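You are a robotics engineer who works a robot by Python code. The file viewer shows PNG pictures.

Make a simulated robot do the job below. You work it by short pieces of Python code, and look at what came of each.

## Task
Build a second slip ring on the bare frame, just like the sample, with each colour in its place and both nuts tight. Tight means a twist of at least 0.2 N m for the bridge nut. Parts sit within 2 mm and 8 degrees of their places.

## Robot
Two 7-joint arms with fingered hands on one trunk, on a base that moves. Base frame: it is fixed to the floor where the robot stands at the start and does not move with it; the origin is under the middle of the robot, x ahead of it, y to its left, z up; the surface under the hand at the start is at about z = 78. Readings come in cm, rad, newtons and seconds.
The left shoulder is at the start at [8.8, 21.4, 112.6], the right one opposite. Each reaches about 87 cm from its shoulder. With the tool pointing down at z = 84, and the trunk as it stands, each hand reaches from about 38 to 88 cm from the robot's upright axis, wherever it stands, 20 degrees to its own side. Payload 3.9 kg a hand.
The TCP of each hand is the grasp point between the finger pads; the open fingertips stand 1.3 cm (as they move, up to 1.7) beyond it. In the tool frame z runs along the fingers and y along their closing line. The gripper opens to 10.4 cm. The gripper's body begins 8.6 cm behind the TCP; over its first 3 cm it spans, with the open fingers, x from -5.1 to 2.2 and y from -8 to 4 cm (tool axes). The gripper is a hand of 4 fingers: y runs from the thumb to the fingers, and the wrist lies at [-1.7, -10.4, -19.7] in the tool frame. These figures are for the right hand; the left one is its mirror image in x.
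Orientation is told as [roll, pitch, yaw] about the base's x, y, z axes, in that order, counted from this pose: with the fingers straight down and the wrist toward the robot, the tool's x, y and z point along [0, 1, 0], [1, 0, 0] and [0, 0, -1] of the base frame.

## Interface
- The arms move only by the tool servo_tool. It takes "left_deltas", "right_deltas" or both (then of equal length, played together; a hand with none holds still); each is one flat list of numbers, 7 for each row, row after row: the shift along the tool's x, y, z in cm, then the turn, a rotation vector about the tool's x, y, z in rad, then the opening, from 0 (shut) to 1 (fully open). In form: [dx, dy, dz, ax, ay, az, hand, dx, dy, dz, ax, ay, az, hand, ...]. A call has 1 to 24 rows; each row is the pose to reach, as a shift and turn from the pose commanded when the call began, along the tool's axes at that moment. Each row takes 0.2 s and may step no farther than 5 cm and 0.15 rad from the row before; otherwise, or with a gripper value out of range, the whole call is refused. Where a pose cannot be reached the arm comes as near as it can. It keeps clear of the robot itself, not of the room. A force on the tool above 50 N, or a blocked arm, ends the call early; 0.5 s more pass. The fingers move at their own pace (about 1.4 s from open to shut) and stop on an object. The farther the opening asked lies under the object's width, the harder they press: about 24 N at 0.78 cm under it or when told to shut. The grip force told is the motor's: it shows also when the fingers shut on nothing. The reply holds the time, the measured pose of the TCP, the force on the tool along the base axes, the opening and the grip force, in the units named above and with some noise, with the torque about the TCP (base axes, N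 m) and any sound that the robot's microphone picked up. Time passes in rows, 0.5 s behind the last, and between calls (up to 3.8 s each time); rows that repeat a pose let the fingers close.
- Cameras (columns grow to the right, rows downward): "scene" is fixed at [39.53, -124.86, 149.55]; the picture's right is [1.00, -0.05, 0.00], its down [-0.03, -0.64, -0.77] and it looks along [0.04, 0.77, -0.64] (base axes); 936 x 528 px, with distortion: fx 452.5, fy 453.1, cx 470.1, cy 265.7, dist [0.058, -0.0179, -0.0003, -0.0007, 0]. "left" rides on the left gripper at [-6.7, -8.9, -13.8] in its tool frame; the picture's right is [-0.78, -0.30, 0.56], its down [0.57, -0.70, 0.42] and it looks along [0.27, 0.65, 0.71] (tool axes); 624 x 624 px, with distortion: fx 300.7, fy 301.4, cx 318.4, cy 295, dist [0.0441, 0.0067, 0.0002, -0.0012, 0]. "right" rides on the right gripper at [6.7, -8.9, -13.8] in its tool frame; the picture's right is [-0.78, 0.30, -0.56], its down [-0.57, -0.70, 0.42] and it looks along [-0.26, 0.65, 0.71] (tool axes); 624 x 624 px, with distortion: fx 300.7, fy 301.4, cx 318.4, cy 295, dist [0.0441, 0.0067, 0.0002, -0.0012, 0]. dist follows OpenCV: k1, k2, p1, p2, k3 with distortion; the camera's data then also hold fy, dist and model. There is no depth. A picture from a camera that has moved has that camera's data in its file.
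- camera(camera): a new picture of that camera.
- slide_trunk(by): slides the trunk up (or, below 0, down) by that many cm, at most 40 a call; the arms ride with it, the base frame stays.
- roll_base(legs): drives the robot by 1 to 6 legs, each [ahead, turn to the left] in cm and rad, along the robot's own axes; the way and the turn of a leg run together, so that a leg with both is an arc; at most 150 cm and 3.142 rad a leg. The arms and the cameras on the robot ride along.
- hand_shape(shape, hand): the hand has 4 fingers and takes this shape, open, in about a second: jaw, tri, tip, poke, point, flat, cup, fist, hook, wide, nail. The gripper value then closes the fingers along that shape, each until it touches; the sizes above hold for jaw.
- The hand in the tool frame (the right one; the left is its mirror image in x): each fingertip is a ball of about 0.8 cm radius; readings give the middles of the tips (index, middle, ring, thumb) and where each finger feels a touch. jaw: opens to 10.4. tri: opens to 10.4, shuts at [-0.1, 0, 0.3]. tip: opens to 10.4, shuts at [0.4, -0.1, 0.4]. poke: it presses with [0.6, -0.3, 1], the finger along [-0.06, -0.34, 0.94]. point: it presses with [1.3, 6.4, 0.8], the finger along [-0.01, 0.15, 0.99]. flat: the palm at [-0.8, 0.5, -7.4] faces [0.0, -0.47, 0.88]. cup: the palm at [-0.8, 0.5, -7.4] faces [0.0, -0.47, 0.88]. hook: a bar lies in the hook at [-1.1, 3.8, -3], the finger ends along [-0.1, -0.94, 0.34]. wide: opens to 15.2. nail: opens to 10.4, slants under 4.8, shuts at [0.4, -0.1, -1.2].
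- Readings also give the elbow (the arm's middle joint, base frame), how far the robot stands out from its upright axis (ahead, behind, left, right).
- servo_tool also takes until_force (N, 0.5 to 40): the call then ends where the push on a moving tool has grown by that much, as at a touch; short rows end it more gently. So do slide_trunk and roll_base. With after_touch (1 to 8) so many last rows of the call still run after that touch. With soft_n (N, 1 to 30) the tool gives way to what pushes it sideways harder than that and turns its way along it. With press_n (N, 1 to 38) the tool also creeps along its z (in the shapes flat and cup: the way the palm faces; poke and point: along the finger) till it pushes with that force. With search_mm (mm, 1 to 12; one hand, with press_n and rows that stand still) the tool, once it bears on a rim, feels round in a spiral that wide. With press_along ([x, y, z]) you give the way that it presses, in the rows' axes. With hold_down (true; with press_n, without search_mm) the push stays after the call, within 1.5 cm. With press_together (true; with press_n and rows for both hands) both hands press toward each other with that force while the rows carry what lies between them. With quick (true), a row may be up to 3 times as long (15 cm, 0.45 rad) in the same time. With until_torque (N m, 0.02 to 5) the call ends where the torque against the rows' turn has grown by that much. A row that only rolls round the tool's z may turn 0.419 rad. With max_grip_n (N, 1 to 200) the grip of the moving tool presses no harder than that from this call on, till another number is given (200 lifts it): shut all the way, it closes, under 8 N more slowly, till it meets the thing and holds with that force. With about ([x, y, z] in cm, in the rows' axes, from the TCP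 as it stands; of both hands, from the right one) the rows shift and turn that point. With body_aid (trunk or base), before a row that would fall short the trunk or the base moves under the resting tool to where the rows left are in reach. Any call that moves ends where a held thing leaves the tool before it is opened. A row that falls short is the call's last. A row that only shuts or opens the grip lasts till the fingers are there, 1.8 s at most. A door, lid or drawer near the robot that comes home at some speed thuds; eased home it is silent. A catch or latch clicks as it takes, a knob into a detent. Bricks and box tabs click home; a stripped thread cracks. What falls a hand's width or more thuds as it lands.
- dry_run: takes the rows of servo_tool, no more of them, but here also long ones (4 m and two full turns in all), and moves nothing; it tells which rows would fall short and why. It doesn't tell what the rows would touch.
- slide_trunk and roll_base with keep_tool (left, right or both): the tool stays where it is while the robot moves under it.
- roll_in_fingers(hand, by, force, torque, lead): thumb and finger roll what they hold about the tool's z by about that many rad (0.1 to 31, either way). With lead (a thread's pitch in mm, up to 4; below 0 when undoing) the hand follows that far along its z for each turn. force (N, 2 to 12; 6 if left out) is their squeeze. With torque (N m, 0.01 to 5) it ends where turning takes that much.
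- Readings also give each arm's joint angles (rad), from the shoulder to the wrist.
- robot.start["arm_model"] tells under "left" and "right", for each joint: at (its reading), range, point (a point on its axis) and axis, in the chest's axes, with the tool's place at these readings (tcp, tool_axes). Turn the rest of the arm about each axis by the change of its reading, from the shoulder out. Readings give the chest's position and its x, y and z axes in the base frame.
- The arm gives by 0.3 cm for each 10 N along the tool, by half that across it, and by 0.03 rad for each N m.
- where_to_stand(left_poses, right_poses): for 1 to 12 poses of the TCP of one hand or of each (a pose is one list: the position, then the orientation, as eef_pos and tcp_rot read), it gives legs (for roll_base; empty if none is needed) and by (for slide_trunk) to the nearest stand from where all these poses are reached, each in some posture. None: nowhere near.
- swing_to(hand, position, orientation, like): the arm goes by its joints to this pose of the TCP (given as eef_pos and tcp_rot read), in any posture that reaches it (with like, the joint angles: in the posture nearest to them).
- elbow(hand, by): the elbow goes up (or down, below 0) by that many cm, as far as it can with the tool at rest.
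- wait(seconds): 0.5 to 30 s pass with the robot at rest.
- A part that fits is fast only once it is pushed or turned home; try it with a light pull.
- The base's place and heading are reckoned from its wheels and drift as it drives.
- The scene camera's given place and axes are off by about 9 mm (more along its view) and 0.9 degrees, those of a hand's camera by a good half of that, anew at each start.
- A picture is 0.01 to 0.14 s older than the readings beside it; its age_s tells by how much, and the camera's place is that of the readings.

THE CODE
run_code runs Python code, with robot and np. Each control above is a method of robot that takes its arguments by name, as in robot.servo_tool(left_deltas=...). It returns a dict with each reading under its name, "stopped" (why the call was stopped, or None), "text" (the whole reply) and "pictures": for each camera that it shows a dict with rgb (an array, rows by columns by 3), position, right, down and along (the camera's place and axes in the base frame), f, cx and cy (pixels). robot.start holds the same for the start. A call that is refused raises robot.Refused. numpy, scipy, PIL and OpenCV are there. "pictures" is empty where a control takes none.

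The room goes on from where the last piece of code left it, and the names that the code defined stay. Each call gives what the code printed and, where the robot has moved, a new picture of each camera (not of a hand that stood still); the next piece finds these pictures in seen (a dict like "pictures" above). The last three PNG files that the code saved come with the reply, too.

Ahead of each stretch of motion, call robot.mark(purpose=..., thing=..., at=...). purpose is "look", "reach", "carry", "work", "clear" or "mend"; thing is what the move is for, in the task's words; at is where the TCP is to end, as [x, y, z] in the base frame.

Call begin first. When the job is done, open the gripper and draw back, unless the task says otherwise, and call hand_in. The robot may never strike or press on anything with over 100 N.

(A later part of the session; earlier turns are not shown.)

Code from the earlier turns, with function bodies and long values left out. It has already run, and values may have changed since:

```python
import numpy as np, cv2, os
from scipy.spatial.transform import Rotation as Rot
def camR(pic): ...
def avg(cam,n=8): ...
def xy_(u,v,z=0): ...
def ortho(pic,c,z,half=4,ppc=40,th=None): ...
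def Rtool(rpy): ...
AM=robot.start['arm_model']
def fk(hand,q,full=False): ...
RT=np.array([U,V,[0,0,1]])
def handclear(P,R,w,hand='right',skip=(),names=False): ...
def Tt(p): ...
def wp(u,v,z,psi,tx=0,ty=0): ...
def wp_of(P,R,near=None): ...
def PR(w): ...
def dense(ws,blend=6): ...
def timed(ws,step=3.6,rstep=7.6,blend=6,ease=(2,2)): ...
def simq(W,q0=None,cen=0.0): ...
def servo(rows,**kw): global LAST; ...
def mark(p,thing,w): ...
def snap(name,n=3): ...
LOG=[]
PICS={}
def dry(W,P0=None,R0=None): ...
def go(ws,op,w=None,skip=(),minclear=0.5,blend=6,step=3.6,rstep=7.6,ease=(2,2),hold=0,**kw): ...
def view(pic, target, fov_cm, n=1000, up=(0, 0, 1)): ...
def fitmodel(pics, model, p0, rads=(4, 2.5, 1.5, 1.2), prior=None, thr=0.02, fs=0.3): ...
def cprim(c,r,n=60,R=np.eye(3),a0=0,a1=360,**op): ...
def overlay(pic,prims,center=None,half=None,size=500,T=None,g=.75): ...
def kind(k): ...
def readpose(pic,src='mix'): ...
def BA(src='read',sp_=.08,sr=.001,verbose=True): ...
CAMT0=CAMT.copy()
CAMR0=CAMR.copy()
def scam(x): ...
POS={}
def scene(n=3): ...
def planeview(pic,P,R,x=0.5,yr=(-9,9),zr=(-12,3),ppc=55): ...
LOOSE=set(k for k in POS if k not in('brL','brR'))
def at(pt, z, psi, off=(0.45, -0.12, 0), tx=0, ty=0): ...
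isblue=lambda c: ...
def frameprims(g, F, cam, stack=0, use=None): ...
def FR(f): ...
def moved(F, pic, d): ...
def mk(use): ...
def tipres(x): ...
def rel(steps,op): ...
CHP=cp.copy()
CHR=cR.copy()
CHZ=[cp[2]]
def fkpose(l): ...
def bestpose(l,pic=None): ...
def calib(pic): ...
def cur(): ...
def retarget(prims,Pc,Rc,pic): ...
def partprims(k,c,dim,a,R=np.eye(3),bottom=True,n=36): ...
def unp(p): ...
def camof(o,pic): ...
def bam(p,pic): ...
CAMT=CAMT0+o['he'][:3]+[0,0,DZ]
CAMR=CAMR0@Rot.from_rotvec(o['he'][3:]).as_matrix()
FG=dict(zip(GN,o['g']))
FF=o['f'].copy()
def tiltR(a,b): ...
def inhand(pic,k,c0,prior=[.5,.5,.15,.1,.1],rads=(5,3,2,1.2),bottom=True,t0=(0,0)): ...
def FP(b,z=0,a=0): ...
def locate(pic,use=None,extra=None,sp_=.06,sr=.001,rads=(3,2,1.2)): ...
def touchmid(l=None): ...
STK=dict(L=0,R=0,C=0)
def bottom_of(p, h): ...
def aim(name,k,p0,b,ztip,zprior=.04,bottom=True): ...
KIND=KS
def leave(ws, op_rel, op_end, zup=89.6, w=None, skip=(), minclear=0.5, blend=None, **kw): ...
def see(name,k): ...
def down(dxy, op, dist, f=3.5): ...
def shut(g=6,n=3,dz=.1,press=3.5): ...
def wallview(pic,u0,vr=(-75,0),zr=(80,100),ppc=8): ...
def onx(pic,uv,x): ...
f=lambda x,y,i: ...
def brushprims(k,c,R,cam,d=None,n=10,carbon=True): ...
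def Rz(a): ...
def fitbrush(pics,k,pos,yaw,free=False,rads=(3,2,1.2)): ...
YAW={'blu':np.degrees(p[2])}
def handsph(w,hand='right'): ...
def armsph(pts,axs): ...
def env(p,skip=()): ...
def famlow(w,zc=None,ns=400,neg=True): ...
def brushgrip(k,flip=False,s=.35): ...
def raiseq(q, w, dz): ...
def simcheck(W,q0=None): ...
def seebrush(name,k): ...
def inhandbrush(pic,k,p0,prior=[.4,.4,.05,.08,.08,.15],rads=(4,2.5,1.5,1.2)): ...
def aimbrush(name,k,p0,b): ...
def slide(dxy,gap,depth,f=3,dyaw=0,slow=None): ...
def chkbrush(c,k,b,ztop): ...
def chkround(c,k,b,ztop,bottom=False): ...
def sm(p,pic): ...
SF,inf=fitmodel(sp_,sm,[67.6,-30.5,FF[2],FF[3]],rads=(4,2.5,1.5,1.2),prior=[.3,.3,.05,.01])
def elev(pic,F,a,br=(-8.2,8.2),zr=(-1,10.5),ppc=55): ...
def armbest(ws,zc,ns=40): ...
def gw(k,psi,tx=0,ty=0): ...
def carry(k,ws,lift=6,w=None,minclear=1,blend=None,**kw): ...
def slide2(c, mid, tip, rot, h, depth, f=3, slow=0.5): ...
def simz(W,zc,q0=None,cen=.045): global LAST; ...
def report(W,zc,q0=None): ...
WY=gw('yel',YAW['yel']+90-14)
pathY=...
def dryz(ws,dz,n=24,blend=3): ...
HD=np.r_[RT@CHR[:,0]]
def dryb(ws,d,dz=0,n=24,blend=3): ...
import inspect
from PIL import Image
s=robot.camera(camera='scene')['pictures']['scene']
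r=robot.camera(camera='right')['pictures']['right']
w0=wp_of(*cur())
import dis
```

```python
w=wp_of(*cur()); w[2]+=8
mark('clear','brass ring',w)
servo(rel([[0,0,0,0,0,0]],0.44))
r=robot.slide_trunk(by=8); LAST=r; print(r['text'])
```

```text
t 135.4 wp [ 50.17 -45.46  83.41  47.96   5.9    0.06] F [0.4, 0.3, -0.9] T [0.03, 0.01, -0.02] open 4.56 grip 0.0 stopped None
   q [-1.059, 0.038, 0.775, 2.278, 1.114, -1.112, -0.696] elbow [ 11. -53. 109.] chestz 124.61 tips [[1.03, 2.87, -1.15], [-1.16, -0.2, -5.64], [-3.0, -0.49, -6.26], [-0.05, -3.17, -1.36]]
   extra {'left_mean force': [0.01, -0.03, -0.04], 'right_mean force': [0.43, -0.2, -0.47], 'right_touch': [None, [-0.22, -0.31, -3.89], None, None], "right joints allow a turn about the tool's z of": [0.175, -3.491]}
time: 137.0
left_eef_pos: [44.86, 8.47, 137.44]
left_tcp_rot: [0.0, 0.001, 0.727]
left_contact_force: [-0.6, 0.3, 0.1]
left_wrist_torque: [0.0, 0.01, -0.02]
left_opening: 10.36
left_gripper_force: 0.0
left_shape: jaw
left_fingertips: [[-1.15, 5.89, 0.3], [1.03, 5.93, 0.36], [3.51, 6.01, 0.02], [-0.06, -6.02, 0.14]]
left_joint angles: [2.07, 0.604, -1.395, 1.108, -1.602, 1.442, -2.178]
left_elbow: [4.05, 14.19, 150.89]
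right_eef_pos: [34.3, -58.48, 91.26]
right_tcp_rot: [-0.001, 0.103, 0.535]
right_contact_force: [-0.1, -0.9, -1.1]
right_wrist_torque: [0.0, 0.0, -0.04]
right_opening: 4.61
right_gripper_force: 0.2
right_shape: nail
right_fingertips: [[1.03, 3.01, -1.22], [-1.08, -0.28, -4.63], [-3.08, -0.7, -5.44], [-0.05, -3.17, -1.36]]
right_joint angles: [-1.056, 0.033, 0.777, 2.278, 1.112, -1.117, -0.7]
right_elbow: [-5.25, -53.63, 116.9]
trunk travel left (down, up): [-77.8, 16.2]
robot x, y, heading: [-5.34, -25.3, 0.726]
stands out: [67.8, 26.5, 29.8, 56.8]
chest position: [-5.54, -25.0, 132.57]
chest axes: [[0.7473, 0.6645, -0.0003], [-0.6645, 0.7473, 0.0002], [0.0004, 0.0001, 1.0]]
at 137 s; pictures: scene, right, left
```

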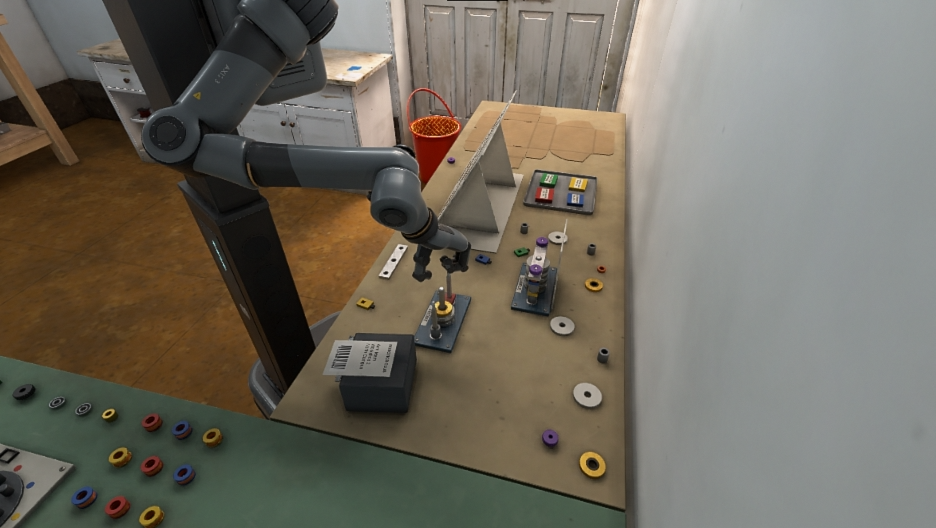

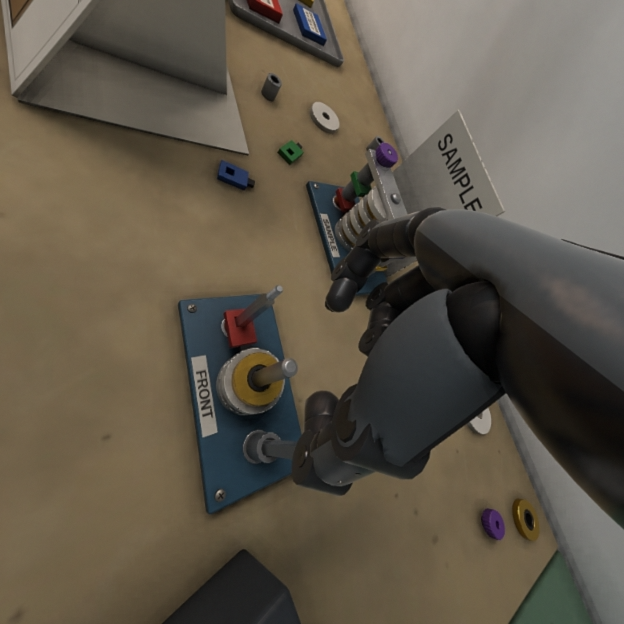

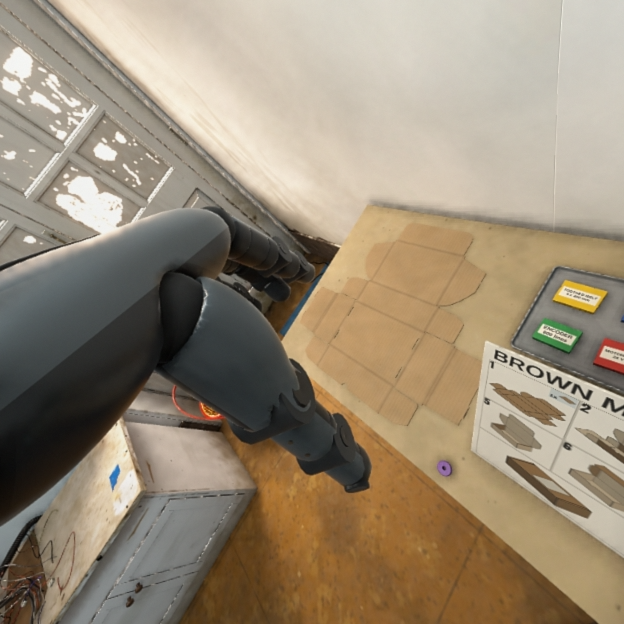

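```python
import re
ALL='\n'.join(globals()[n] for n in ['lib']+['lib%d'%i for i in range(2,21)] if isinstance(globals().get(n),str))
def src(*names):
    for n in names:
        ms=list(re.finditer(r'^def %s\(.*?(?=^\S)'%n,ALL+'\nX',re.S|re.M))
        print(ms[-1].group(0).rstrip() if ms else n+' ??')
src('fkpose','bestpose','chestPR','calib','withpose','locate','cur','snap','servo','go','carry','leave','see','seebrush','down','shut','aim','aimbrush','slide','slide2','gw','at','FP','xy_','Tt','brushgrip','rows_for','simq','simcheck','armclear','mark')
```

```text
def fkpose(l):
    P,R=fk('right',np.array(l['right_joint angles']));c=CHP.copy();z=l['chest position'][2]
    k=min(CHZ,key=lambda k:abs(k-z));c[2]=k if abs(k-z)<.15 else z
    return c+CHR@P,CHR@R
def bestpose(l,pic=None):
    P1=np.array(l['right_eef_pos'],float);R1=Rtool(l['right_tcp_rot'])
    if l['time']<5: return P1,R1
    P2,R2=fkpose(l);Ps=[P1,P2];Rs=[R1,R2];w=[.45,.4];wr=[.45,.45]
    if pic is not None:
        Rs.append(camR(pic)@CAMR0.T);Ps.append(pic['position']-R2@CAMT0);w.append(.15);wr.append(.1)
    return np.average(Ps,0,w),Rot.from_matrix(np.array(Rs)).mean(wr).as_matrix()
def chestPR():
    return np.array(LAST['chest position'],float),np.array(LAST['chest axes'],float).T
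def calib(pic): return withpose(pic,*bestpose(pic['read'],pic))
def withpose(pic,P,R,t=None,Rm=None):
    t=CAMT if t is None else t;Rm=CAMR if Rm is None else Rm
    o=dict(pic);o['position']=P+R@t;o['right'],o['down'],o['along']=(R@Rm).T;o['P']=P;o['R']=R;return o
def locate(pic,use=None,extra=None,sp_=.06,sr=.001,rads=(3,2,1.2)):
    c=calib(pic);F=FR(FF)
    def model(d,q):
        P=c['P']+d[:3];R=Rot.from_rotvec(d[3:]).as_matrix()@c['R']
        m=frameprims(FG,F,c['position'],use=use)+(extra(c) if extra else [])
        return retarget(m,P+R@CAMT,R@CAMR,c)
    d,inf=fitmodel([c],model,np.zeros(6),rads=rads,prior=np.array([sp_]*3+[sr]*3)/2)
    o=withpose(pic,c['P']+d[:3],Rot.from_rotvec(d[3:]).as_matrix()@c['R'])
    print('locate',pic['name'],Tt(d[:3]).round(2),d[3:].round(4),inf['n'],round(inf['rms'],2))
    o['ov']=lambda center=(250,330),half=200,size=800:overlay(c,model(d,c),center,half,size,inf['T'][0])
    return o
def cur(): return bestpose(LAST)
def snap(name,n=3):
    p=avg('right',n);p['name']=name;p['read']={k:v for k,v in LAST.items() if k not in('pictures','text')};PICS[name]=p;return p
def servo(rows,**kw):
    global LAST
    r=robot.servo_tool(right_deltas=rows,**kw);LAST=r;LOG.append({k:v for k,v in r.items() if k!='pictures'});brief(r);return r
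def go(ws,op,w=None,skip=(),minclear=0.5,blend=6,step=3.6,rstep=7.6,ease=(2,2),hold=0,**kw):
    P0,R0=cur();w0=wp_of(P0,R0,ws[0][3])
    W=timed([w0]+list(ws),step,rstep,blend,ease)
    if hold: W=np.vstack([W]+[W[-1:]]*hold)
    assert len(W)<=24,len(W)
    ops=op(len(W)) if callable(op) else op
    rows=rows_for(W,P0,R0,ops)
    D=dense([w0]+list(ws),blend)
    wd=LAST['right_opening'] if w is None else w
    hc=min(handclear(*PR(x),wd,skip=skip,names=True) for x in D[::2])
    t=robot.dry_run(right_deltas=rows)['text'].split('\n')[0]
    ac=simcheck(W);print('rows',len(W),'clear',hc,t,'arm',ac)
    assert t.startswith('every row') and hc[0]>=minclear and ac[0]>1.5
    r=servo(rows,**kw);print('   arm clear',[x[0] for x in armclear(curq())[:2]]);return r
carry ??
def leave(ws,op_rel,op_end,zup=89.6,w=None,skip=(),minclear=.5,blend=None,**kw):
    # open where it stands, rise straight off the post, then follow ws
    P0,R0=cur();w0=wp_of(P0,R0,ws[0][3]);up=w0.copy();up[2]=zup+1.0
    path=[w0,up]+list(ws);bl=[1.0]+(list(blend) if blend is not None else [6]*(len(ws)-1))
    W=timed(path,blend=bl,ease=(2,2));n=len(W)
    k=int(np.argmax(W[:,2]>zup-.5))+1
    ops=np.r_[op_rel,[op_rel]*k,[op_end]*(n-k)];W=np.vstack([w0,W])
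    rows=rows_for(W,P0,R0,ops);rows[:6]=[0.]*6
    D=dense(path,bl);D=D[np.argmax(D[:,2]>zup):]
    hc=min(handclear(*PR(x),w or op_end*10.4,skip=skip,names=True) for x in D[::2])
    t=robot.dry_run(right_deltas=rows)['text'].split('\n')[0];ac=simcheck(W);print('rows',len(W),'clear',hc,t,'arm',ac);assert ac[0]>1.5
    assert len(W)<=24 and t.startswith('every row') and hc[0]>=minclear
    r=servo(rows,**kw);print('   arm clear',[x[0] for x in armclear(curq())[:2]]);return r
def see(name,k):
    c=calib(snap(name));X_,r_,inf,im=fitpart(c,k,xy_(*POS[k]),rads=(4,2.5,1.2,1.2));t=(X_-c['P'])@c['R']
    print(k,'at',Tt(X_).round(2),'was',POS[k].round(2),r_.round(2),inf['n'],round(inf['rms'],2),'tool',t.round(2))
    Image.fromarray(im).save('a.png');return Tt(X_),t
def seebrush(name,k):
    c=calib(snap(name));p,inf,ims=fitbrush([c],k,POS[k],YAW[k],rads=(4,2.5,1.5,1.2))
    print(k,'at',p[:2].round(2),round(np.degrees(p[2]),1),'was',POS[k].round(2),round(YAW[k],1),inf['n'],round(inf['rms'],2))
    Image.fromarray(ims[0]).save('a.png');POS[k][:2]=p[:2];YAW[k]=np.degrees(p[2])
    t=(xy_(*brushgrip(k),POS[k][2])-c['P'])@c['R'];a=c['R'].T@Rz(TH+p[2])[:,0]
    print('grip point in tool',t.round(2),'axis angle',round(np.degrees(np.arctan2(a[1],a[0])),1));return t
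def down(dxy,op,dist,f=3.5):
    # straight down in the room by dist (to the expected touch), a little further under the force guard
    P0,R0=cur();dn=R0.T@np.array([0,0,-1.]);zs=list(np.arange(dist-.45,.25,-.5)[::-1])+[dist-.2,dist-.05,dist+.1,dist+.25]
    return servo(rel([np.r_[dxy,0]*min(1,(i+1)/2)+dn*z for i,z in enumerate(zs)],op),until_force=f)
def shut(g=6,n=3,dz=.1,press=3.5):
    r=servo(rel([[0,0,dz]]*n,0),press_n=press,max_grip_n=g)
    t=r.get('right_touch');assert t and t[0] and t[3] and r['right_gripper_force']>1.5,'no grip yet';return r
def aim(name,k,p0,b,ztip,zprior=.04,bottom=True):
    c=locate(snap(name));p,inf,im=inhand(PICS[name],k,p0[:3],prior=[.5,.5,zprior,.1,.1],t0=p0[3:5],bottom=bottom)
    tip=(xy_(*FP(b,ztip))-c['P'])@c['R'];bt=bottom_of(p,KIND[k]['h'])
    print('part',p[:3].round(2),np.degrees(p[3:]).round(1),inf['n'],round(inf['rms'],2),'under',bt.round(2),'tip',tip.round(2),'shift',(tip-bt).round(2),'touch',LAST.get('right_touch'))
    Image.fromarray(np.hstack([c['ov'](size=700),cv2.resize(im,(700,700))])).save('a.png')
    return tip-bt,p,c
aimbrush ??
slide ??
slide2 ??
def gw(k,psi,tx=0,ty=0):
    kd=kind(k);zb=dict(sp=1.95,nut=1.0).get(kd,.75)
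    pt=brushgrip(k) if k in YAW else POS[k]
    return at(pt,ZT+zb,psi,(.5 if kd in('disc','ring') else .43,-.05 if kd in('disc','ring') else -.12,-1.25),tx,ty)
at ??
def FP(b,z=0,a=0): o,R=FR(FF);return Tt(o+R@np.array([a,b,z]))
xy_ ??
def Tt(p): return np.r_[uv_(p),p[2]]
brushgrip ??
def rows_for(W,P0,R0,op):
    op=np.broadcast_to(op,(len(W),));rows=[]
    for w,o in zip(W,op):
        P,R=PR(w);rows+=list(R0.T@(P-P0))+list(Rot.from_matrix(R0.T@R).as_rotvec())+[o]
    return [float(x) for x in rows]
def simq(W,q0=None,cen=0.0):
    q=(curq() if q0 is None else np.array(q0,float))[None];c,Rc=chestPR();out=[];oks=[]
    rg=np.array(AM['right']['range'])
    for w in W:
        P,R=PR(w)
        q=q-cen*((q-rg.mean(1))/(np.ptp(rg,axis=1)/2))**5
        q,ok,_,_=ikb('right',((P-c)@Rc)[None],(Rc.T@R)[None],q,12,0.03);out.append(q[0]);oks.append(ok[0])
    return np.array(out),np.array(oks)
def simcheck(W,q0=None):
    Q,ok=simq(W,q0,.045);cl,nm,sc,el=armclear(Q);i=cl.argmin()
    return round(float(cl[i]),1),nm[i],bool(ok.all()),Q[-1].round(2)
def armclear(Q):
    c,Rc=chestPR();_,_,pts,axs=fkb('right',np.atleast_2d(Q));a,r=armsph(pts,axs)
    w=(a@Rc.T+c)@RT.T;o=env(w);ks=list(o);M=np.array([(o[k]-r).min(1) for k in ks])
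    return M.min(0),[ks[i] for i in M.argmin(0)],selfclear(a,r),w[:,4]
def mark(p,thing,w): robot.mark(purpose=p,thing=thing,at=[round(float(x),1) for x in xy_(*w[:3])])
at 137 s; pictures: none, as the robot has not moved
```

```python
lib21='''
ODO=[np.eye(3),np.zeros(3)]
CH0=dict(off=Rz(-.726)@(CHP-np.array([-5.34,-25.3,0.])),R=Rz(-.726)@CHR)
def rawchest(l):
    x,y,h=l['robot x, y, heading'];c=np.array([x,y,0.])+Rz(h)@CH0['off'];c[2]+=24.2-l['trunk travel left (down, up)'][1]
    return c,Rz(h)@CH0['R']
def fkpose(l):
    P,R=fk('right',np.array(l['right_joint angles']));c,Rc=rawchest(l)
    return c+Rc@P,Rc@R
def bestpose(l,pic=None):
    P1=np.array(l['right_eef_pos'],float);R1=Rtool(l['right_tcp_rot'])
    if l['time']<5: return P1,R1
    P2,R2=fkpose(l);Ps=[P1,P2];Rs=[R1,R2];w=[.45,.4];wr=[.45,.45]
    if pic is not None:
        Rs.append(camR(pic)@CAMR0.T);Ps.append(pic['position']-R2@CAMT0);w.append(.15);wr.append(.1)
    P,R=np.average(Ps,0,w),Rot.from_matrix(np.array(Rs)).mean(wr).as_matrix()
    Rd,td=l.get('odo',ODO)
    return Rd@P+td,Rd@R
def chestPR():
    c,Rc=rawchest(LAST);return ODO[0]@c+ODO[1],ODO[0]@Rc
'''
old=cur()
exec(lib21)
print(wp_of(*old).round(2),wp_of(*cur()).round(2),fkpose(LAST)[0],LAST['right_eef_pos'])
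for p_ in PICS.values():
    if 'read' in p_: p_['read']['odo']=[np.eye(3),np.zeros(3)]
c=locate(snap('afterR2'))
Image.fromarray(c['ov'](size=800)).save('a.png')
src('frameprims','fitmodel','retarget','elev','fitpart','view','timed','dense','handclear')
```

```text
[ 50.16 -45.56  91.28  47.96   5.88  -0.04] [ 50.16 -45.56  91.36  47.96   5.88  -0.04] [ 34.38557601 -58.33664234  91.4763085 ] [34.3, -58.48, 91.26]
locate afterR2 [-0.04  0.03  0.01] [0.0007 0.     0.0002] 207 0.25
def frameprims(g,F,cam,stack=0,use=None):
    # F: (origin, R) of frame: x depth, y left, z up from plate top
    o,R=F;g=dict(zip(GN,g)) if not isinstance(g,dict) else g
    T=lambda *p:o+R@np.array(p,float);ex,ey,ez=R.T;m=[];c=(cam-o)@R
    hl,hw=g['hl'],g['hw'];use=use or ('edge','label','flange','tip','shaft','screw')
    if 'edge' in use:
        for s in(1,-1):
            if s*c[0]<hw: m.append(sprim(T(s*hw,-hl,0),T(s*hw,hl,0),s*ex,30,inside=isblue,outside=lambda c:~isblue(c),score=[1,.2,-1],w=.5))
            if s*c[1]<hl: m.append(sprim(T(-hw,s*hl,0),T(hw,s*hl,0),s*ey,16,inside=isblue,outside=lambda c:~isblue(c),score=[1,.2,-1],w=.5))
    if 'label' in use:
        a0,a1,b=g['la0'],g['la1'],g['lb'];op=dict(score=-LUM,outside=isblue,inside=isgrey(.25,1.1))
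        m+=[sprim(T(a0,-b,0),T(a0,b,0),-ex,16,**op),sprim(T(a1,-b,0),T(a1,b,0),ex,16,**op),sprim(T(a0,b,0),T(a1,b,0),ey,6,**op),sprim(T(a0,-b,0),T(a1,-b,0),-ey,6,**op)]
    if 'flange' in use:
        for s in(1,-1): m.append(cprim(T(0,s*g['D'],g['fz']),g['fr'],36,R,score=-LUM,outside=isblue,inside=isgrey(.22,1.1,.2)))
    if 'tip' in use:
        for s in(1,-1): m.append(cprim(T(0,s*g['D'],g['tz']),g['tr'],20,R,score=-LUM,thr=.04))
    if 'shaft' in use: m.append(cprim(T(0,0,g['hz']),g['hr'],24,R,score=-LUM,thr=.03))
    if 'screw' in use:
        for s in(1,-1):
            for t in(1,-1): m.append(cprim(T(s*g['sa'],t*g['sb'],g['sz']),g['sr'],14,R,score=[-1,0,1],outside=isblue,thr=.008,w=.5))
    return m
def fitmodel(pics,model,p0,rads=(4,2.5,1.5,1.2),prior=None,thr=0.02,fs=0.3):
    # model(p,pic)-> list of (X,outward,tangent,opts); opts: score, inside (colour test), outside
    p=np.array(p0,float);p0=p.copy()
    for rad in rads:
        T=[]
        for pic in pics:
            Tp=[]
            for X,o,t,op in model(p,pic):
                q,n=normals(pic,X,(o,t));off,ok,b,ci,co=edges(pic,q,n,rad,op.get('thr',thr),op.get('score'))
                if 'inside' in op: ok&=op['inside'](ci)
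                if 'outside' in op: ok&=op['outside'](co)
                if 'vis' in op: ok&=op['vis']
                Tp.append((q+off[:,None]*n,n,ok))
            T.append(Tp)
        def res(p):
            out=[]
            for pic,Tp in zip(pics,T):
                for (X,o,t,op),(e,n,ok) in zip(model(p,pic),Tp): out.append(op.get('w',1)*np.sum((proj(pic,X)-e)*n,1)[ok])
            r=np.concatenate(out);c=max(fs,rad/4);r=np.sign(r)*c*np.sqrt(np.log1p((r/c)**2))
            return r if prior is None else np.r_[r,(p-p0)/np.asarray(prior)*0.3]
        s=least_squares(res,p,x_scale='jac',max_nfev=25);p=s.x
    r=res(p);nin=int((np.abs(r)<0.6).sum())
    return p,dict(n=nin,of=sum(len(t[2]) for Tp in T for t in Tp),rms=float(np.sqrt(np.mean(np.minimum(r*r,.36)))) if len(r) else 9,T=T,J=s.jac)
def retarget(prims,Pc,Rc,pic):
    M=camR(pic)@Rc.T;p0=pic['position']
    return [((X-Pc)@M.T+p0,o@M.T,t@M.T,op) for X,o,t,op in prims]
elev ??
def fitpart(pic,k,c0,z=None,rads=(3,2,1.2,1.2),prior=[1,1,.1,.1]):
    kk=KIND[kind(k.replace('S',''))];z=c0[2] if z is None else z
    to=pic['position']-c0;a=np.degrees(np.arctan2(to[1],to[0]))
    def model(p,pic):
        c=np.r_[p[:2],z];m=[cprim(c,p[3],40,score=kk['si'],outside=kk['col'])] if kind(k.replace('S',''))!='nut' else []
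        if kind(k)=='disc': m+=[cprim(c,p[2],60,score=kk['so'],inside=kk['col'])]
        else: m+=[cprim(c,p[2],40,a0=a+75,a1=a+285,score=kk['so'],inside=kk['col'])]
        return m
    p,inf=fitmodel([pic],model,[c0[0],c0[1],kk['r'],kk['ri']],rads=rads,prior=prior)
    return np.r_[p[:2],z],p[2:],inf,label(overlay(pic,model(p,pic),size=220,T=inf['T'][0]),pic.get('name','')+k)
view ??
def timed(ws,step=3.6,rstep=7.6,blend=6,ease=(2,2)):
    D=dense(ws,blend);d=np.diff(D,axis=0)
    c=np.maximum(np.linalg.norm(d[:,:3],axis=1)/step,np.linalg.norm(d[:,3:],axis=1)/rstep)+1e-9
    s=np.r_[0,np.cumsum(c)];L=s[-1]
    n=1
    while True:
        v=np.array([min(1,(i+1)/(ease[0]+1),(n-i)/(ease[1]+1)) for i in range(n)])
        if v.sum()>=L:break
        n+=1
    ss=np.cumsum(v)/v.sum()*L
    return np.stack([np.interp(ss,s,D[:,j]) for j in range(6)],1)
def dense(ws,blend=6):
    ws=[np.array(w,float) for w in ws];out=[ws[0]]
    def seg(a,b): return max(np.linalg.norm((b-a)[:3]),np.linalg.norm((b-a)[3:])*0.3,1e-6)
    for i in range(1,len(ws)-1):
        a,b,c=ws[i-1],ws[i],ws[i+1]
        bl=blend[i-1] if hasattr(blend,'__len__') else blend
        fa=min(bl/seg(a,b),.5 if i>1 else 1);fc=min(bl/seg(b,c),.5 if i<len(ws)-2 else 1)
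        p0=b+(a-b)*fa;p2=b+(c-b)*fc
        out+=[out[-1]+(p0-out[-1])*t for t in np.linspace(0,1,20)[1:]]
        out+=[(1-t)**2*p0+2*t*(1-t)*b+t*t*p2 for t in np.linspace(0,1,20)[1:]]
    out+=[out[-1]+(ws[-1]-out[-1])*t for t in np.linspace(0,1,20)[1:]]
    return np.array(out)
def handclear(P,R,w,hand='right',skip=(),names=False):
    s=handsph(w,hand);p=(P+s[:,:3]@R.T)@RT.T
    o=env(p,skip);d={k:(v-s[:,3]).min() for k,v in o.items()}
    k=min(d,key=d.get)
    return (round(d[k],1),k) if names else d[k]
at 137 s; pictures: a.png
```

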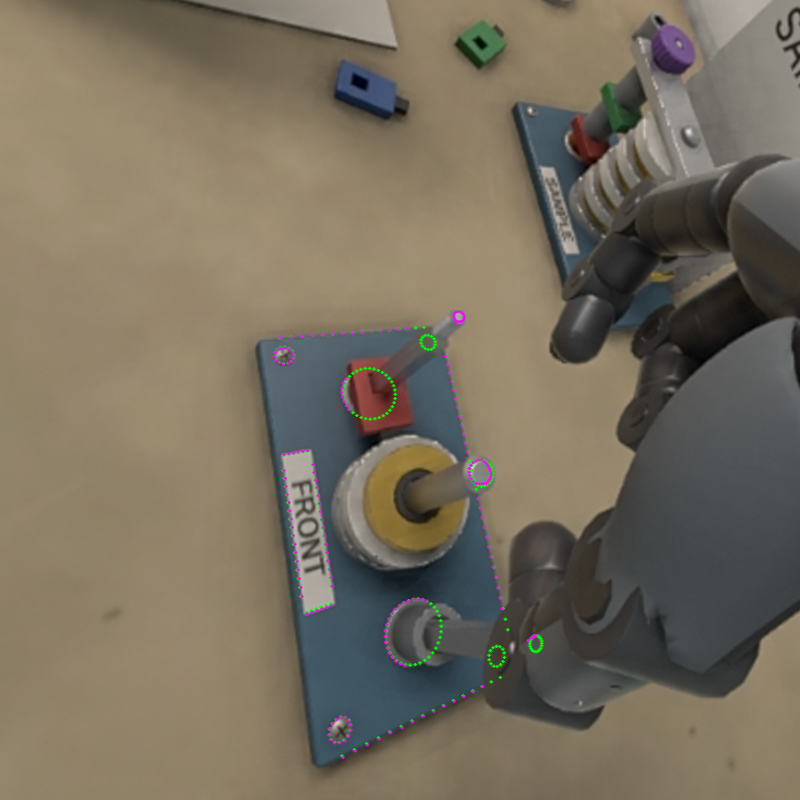

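```python
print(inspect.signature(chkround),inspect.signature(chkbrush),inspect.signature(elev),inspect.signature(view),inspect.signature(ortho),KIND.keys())
def topz(c,kd,b,z0,rads=(4,2.5,1.5,1.2)):
    kk=KIND[kd];cc=xy_(*FP(b,z0));to=c['position']-cc;a=np.degrees(np.arctan2(to[1],to[0]))
    def model(p,pic):
        x=xy_(*FP(b,p[0]))
        return [cprim(x,kk['ri'],40,score=kk['si'],outside=kk['col']),cprim(x,kk['r'],40,a0=a+75,a1=a+285,score=kk['so'],inside=kk['col'])]
    p,inf=fitmodel([c],model,[z0],rads=rads);print(kd,'top',p.round(2),inf['n'],inf['of'],round(inf['rms'],2));return overlay(c,model(p,c),size=500,T=inf['T'][0])
im=topz(c,'ring',0,3.3)
Image.fromarray(im).save('a.png')
w=wp_of(*cur());w[:2]-=18*np.array(HD[:2])
mark('reach','yellow brush',w)
r=robot.roll_base(legs=[[-18,0]]);LAST=r;print(r['text'])
```

```text
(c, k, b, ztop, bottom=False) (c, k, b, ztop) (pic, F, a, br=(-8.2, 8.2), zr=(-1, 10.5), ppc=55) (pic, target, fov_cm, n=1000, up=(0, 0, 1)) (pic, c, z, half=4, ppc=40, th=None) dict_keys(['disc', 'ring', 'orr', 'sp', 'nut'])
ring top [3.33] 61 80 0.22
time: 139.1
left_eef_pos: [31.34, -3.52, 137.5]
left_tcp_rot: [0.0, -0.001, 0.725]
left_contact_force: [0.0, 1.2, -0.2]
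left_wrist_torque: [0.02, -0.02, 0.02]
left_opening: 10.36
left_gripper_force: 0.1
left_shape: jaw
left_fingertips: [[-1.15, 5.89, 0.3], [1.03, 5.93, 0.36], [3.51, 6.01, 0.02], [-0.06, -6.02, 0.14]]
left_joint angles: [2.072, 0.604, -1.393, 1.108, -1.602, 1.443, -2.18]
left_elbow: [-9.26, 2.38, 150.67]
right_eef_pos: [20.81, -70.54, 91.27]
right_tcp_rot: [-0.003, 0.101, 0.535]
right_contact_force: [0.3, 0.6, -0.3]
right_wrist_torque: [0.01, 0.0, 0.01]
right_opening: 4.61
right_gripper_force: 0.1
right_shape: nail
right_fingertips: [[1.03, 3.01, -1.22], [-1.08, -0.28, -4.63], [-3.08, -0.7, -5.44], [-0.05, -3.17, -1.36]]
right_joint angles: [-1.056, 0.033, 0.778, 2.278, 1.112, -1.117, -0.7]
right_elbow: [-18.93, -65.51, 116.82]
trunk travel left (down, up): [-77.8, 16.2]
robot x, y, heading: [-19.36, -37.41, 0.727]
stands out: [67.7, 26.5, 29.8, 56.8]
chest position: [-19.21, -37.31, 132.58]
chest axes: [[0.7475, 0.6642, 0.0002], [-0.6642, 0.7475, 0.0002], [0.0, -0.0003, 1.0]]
at 139 s; pictures: scene, right, left, a.png
```

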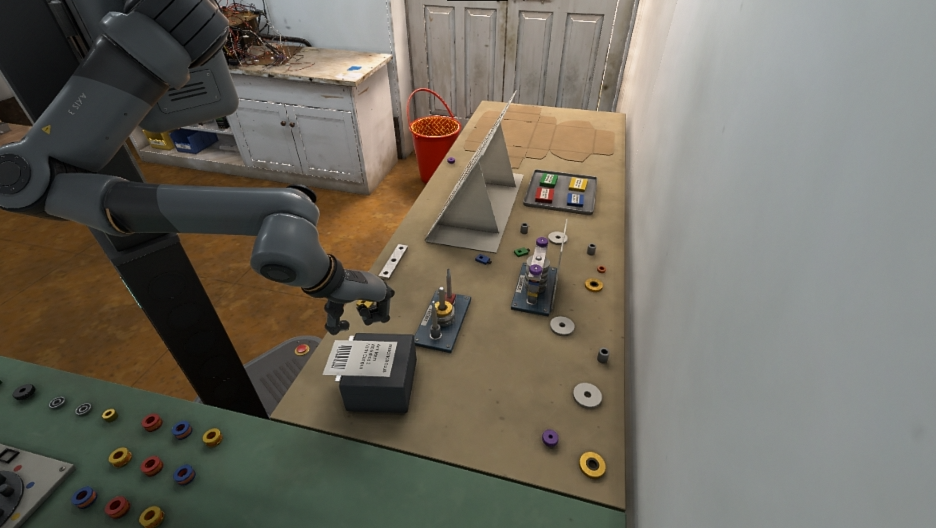

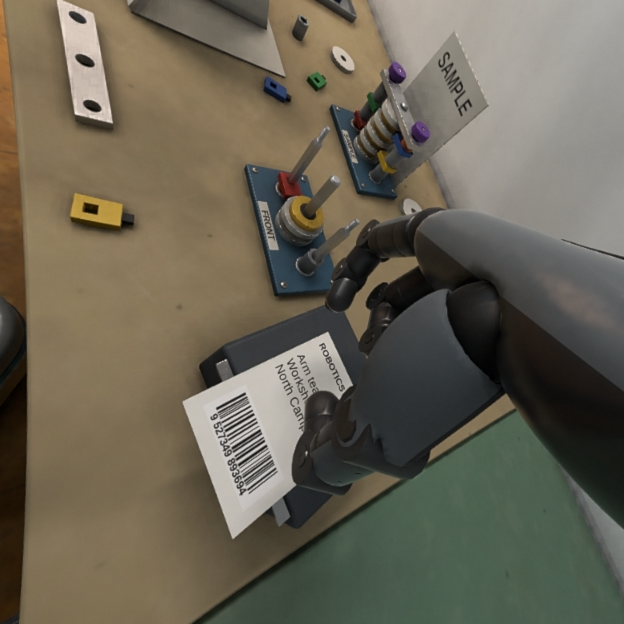

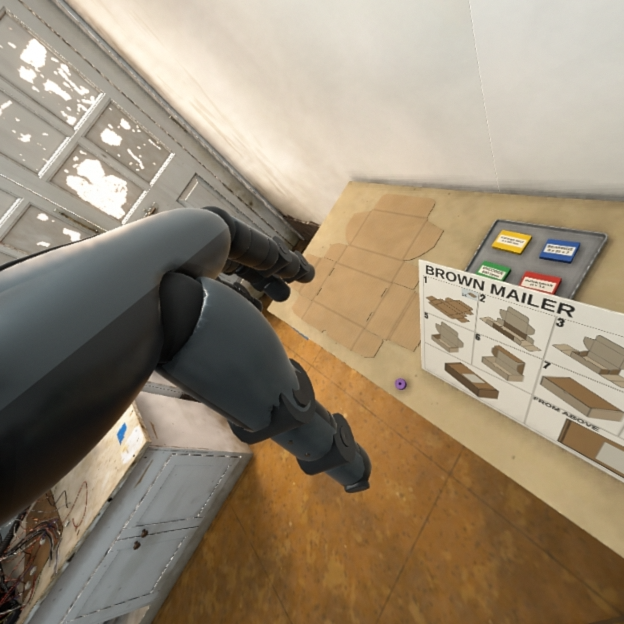

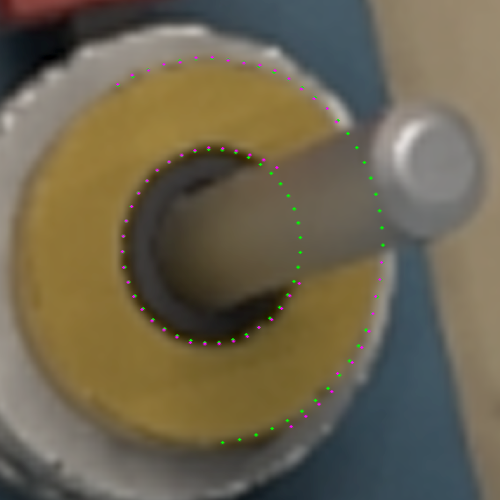

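```python
print({tuple(l['robot x, y, heading']) for l in LOG if 'robot x, y, heading' in l})
LOG.append({k:v for k,v in LAST.items() if k!='pictures'})
lib22='''
STANDS={}
def upd():
    key=tuple(LAST['robot x, y, heading']);Ls=[l for l in LOG if tuple(l.get('robot x, y, heading',()))==key]
    ax=Rot.from_matrix(np.array([np.array(l['chest axes']).T for l in Ls]+[Rz(key[2])@CH0['R']])).mean().as_matrix()
    h=np.arctan2(ax[1,0],ax[0,0]);h0=np.arctan2(CH0['R'][1,0],CH0['R'][0,0]);Rc=Rz(h-h0)@CH0['R'];cs=[]
    for l in Ls:
        P,R=fk('right',np.array(l['right_joint angles']));cs+=[np.array(l['right_eef_pos'])-Rc@P,np.array(l['chest position'])]
    STANDS[key]=(np.mean(cs,0)[:2],Rc);return len(Ls),STANDS[key][0].round(2),round(h,4)
def rawchest(l):
    key=tuple(l['robot x, y, heading']);z=CH0['off'][2]+24.2-l['trunk travel left (down, up)'][1]
    if key in STANDS: return np.r_[STANDS[key][0],z],STANDS[key][1]
    x,y,h=key;return np.r_[(np.array([x,y,0.])+Rz(h)@CH0['off'])[:2],z],Rz(h)@CH0['R']
def snap(name,n=3):
    p=avg('right',n);p['name']=name;p['read']={k:v for k,v in LAST.items() if k not in('pictures','text')};p['read']['odo']=[ODO[0].copy(),ODO[1].copy()];PICS[name]=p;return p
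def regist(pic,rads=(8,5,3,2,1.2),sp_=.6,sr=.006,apply=True,sample=True):
    c=calib(pic);F=FR(FF);b=chestPR()[0]*[1,1,0]
    def pose(d):
        Rd=Rz(d[2]);return Rd@(c['P']-b)+b+[d[0],d[1],d[3]],Rot.from_rotvec(d[4:7]).as_matrix()@Rd@c['R']
    def model(d,q):
        P,R=pose(d);m=frameprims(FG,F,c['position'])
        if sample: m+=frameprims(FG,FR(SF),c['position'],use=('edge',))
        return retarget(m,P+R@CAMT,R@CAMR,c)
    d,inf=fitmodel([c],model,np.zeros(7),rads=rads,prior=np.array([sp_,sp_,sr,.06,.001,.001,.001])/2)
    print('regist',d[:2].round(2),d[2].round(4),d[3].round(2),d[4:].round(4),inf['n'],inf['of'],round(inf['rms'],2),'hand shift',Tt(pose(d)[0]-c['P']).round(2))
    Image.fromarray(overlay(c,model(d,c),(300,250),250,900,inf['T'][0])).save('a.png')
    if apply:
        Rd=Rz(d[2]);td=b-Rd@b+[d[0],d[1],0];ODO[1]=Rd@ODO[1]+td;ODO[0]=Rd@ODO[0];pic['read']['odo']=[ODO[0].copy(),ODO[1].copy()]
    return d
'''
exec(lib22);ALL+='\n'+lib21+lib22
print(upd())
print(wp_of(*cur()).round(2))
d=regist(snap('back18'),apply=False)
```

```text
{(-5.34, -25.3, 0.726), (-5.34, -25.29, 0.726)}
(1, array([-19.17, -37.32]), np.float64(0.7271))
[ 40.83 -61.16  91.38  47.96   5.82  -0.12]
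regist [-0.29 -0.12] 0.0007 0.08 [ 0.0003 -0.0006  0.0001] 203 328 0.24 hand shift [-0.22 -0.17  0.08]
at 139 s; pictures: a.png
```

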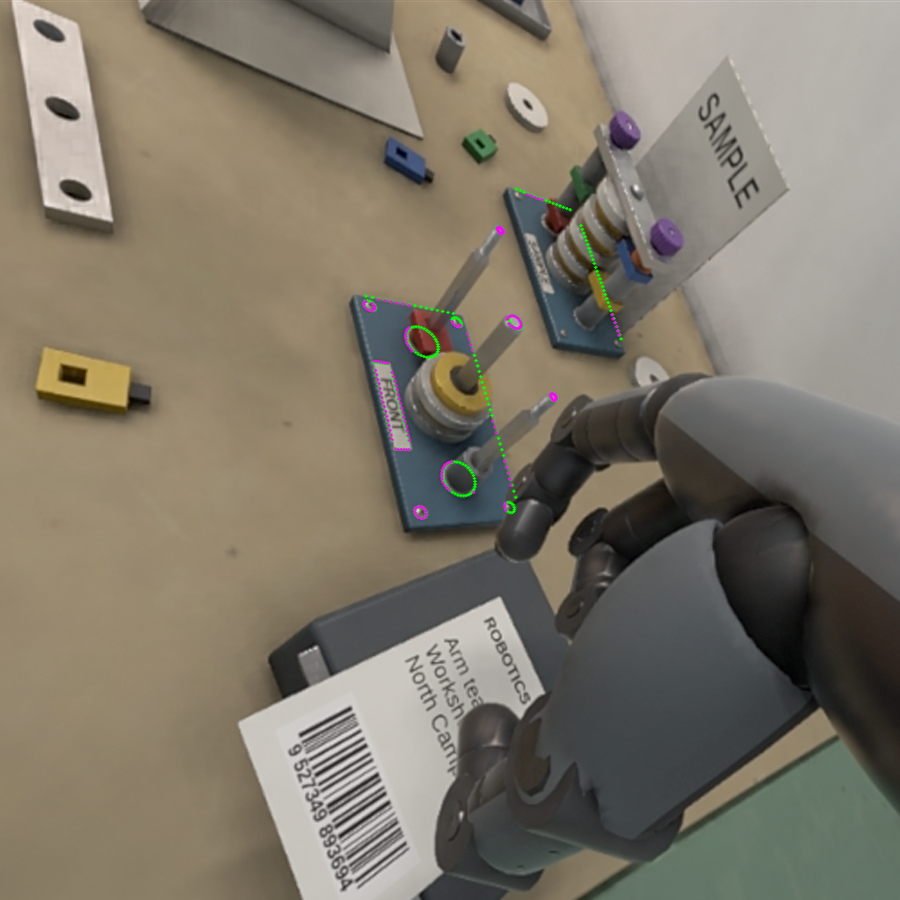

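```python
LOG.pop(); STANDS.clear()
print(WY, pathY if not callable(pathY) else 'fn')
g=gw('yel',64.6);h=g.copy();h[2]+=2.35
w0=wp_of(*cur());print(w0.round(1),g.round(2))
m1=wp(34.5,-50.5,91,58,2,0);m2=h.copy();m2[2]=87
ws=[m1,m2,h]
for x in [w0]+ws+[g]: print(x.round(1),handclear(*PR(x),3.3,skip=('yel',),names=True))
D=dense([w0]+ws,6);print(min(handclear(*PR(x),4,skip=('yel',),names=True) for x in D))
W=timed([w0]+ws);print(len(W),dry(W),simcheck(W))
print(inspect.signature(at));import dis
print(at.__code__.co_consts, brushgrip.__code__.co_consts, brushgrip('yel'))
```

```text
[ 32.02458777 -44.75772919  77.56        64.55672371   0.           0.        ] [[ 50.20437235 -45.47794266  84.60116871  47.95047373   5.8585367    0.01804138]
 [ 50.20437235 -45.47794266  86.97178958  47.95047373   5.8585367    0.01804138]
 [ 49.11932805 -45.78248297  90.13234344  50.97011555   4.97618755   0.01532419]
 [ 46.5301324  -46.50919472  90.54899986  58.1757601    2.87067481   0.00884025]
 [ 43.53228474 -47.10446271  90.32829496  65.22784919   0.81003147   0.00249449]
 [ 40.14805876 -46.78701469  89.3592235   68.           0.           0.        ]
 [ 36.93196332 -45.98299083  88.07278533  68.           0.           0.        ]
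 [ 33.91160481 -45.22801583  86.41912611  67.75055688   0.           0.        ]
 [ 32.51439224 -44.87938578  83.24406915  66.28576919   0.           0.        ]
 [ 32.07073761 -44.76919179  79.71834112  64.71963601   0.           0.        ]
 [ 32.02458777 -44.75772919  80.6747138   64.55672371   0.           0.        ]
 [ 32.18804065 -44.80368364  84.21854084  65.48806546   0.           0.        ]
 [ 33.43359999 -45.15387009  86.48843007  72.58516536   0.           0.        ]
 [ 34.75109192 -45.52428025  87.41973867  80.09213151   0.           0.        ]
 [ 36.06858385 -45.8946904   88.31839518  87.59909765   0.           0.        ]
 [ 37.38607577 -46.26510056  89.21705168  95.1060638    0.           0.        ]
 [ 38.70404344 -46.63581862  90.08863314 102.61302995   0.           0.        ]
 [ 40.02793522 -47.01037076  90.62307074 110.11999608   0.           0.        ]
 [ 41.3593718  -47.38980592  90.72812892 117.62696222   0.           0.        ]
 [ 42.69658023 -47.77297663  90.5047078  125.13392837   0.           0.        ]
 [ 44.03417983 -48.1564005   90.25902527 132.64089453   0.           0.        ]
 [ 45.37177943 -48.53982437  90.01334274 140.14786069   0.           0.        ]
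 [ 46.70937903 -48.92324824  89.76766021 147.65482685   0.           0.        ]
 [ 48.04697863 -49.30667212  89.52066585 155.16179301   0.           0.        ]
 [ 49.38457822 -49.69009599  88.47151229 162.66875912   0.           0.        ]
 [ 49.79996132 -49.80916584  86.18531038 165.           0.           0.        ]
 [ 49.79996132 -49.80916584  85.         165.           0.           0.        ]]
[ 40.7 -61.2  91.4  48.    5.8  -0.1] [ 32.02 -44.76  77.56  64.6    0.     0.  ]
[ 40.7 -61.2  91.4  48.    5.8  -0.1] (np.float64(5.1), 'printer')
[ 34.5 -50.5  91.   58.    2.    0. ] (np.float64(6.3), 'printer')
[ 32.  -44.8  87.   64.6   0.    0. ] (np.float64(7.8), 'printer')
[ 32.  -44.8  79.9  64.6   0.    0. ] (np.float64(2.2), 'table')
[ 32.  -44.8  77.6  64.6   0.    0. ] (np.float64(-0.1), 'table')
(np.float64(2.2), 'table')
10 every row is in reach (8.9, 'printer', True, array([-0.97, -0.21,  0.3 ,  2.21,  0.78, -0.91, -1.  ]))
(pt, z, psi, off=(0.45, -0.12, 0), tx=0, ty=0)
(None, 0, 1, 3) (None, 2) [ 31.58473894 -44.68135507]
at 139 s; pictures: scene
```

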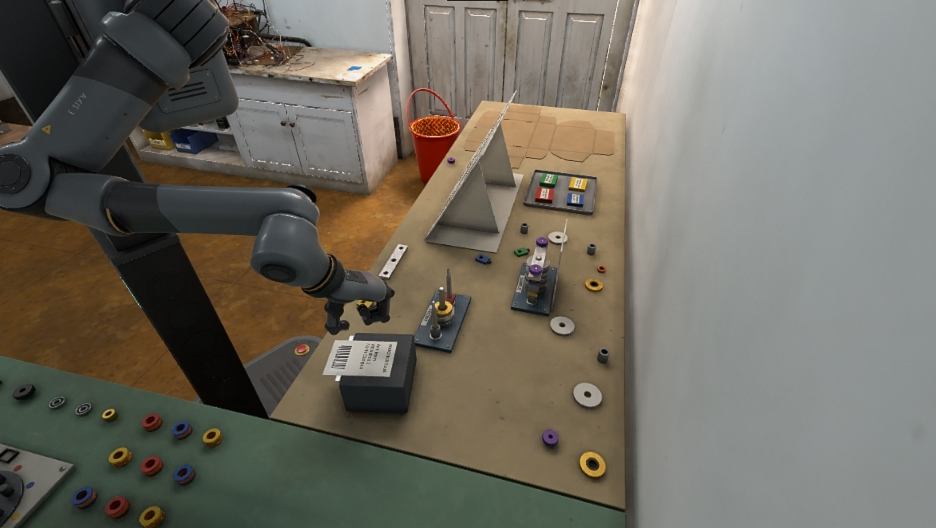

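```python
pl=at(FP(-5),89.6+.75,165,(0.08,0,-1.28));print(pl.round(2))
lo=pl.copy();lo[2]=84.8
up=g.copy();up[2]=87
full=[w0]+ws+[g,up,wp(40,-47,91.5,110),wp(48,-49.5,91,158),pl,lo]
D=timed(full,blend=3,ease=(0,0));W=D[np.linspace(0,len(D)-1,25).round().astype(int)[1:]]
print(dry(W),simcheck(W));Q,ok=simq(W,None,.045);print(Q.min(0).round(2),Q.max(0).round(2),np.array(AM['right']['range']).T)
print(min(handclear(*PR(x),2.2,skip=('yel',),names=True) for x in dense([up,wp(40,-47,91.5,110),wp(48,-49.5,91,158),pl],3)),handclear(*PR(lo),2.2,skip=('yel',),names=True))
mark('reach','yellow brush',g)
r=go(ws,0.31,w=3.3,skip=('yel',))
print(r['robot x, y, heading'],r['chest position'],upd())
t=seebrush('hov_yel','yel')
```

```text
[ 49.82 -50.2   89.07 165.     0.     0.  ]
right hand would fall short: row 3 (row 3: the arm would meet the robot's body; short by 0.4 cm and 0.0 rad; another posture of the arm reaches the last pose; with body_aid the robot looks for a place from which the rows are in reach) (8.4, 'printer', True, array([-0.44,  0.9 ,  0.27,  1.52,  1.5 , -1.74, -2.21]))
[-1.12 -0.17  0.26  1.52  0.77 -1.79 -2.21] [-0.44  0.91  0.63  2.48  1.59 -0.86 -0.75] [[-1.15192 -0.40143 -2.56563  0.03491 -2.86234 -2.00713 -3.00197]
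 [ 2.96706  2.56563  2.56563  2.51327  2.86234  2.00713  3.00197]]
(np.float64(1.5), 'frame') (np.float64(0.1), 'frame')
rows 10 clear (np.float64(2.3), 'table') every row is in reach arm (8.9, 'printer', True, array([-0.97, -0.21,  0.3 ,  2.21,  0.78, -0.91, -1.  ]))
t 141.6 wp [ 32.17 -44.75  79.82  64.46   0.17   0.06] F [0.2, 0.2, 1.2] T [-0.02, 0.01, 0.05] open 3.25 grip 0.0 stopped None
   q [-1.094, 0.168, 0.084, 2.203, 0.754, -0.609, -0.67] elbow [  3. -69. 118.] chestz 132.68 tips [[0.93, 2.29, -1.19], [-1.05, -0.3, -4.57], [-3.08, -0.7, -5.44], [0.06, -2.44, -1.33]]
   extra {"right joints allow a turn about the tool's z of": [0.175, -5.061]}
   arm clear [np.float64(9.020146390278535), 'printer']
[-19.35, -37.4, 0.727] [-19.14, -37.25, 132.68] (1, array([-19.16, -37.26]), np.float64(0.7271))
yel at [ 31.29 -44.6 ] -11.5 was [ 31.24 -44.61  78.86] -11.4 77 0.18
grip point in tool [ 0.5  -0.18  1.03] axis angle 165.9
at 142 s; pictures: scene, right, a.png
```

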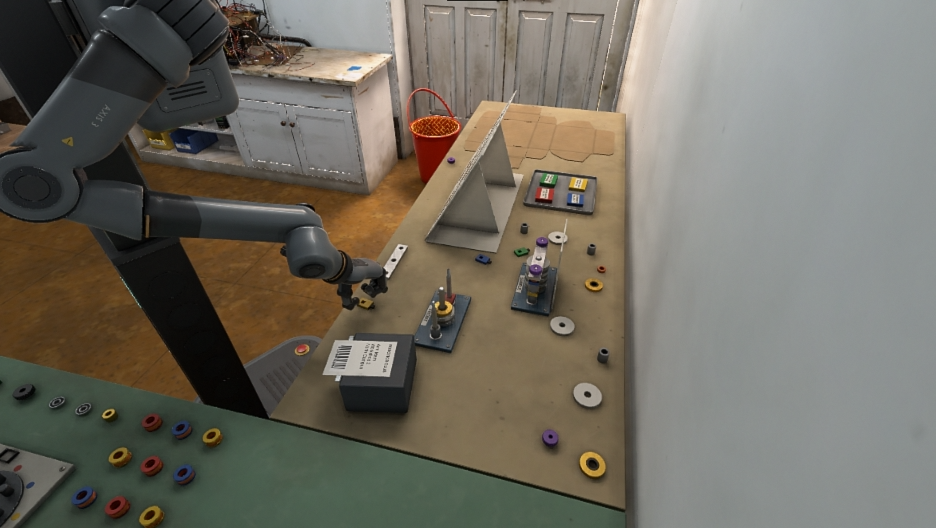

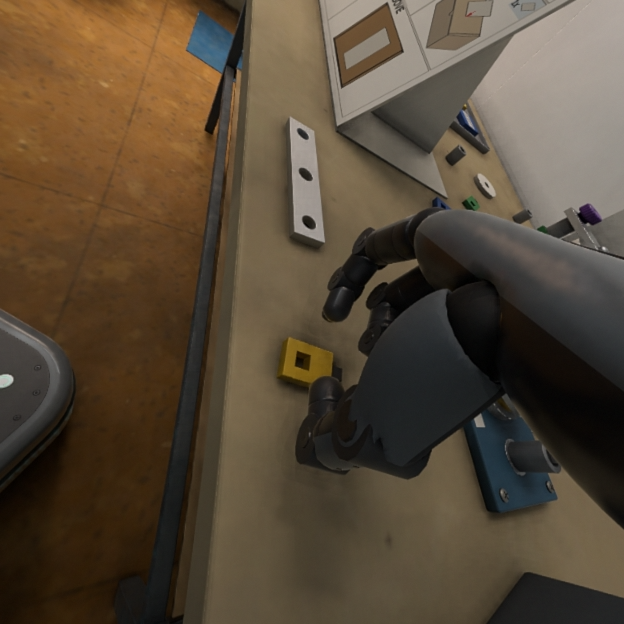

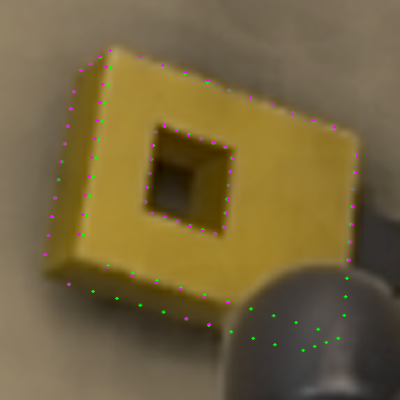

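```python
pl=at(FP(-5),89.6+.75,165,(0.77,-.2,-1.28));print(pl.round(2))
lo=pl.copy();lo[2]=84.8
w0=wp_of(*cur());up=g.copy();up[2]=87
cw=[wp(40,-47,91.5,110),wp(48,-49.2,91.3,158),pl]
D=timed([w0,g,up]+cw+[lo],blend=3,ease=(0,0));W=D[np.linspace(0,len(D)-1,min(25,len(D))).round().astype(int)[1:]]
print(len(D),dry(W),simcheck(W));Q,ok=simq(W,None,.045);print(Q.min(0).round(2),Q.max(0).round(2))
print(min(handclear(*PR(x),2.2,skip=('yel',),names=True) for x in dense([up]+cw,3)),handclear(*PR(lo),2.2,skip=('yel',),names=True))
import dis
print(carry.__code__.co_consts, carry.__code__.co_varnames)
assert dry(W).startswith('every')
down(t[:2]-[.42,-.1],.31,t[2]+1.2)
shut(5)
p,inf,im=inhandbrush(snap('in_yel'),'yel',[.77,-.2,-1.28,0,0,np.radians(166)])[:3]
Image.fromarray(im).save('a.png');HP=p
```

```text
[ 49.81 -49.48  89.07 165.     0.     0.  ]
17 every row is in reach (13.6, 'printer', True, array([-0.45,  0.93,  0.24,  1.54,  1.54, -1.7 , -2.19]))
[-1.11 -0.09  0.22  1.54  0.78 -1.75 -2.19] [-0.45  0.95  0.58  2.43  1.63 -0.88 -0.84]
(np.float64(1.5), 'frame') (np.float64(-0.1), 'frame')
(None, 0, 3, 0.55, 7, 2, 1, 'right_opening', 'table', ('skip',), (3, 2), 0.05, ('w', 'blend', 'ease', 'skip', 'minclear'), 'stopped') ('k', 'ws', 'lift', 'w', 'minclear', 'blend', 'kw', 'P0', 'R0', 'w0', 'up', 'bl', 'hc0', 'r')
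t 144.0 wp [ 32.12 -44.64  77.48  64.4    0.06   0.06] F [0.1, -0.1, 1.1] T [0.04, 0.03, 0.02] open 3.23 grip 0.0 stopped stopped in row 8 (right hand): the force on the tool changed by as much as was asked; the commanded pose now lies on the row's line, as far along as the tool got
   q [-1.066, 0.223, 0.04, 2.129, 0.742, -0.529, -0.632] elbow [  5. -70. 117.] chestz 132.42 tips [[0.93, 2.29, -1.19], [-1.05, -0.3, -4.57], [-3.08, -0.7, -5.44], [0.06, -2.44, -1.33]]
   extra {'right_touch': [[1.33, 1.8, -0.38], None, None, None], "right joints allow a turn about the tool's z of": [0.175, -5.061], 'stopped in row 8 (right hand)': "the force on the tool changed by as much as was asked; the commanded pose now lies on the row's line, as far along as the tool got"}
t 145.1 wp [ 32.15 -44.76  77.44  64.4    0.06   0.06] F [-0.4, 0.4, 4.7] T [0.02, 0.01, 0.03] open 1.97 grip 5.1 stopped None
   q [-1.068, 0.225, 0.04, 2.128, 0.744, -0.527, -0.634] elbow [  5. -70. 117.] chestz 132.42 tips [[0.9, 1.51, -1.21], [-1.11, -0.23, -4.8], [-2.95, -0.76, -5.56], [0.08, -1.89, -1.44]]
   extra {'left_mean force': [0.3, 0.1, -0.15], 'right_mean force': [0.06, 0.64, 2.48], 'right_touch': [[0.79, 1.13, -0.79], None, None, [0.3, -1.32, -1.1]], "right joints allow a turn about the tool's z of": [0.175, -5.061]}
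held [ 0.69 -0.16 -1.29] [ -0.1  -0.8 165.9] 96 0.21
at 145 s; pictures: scene, right, a.png
```

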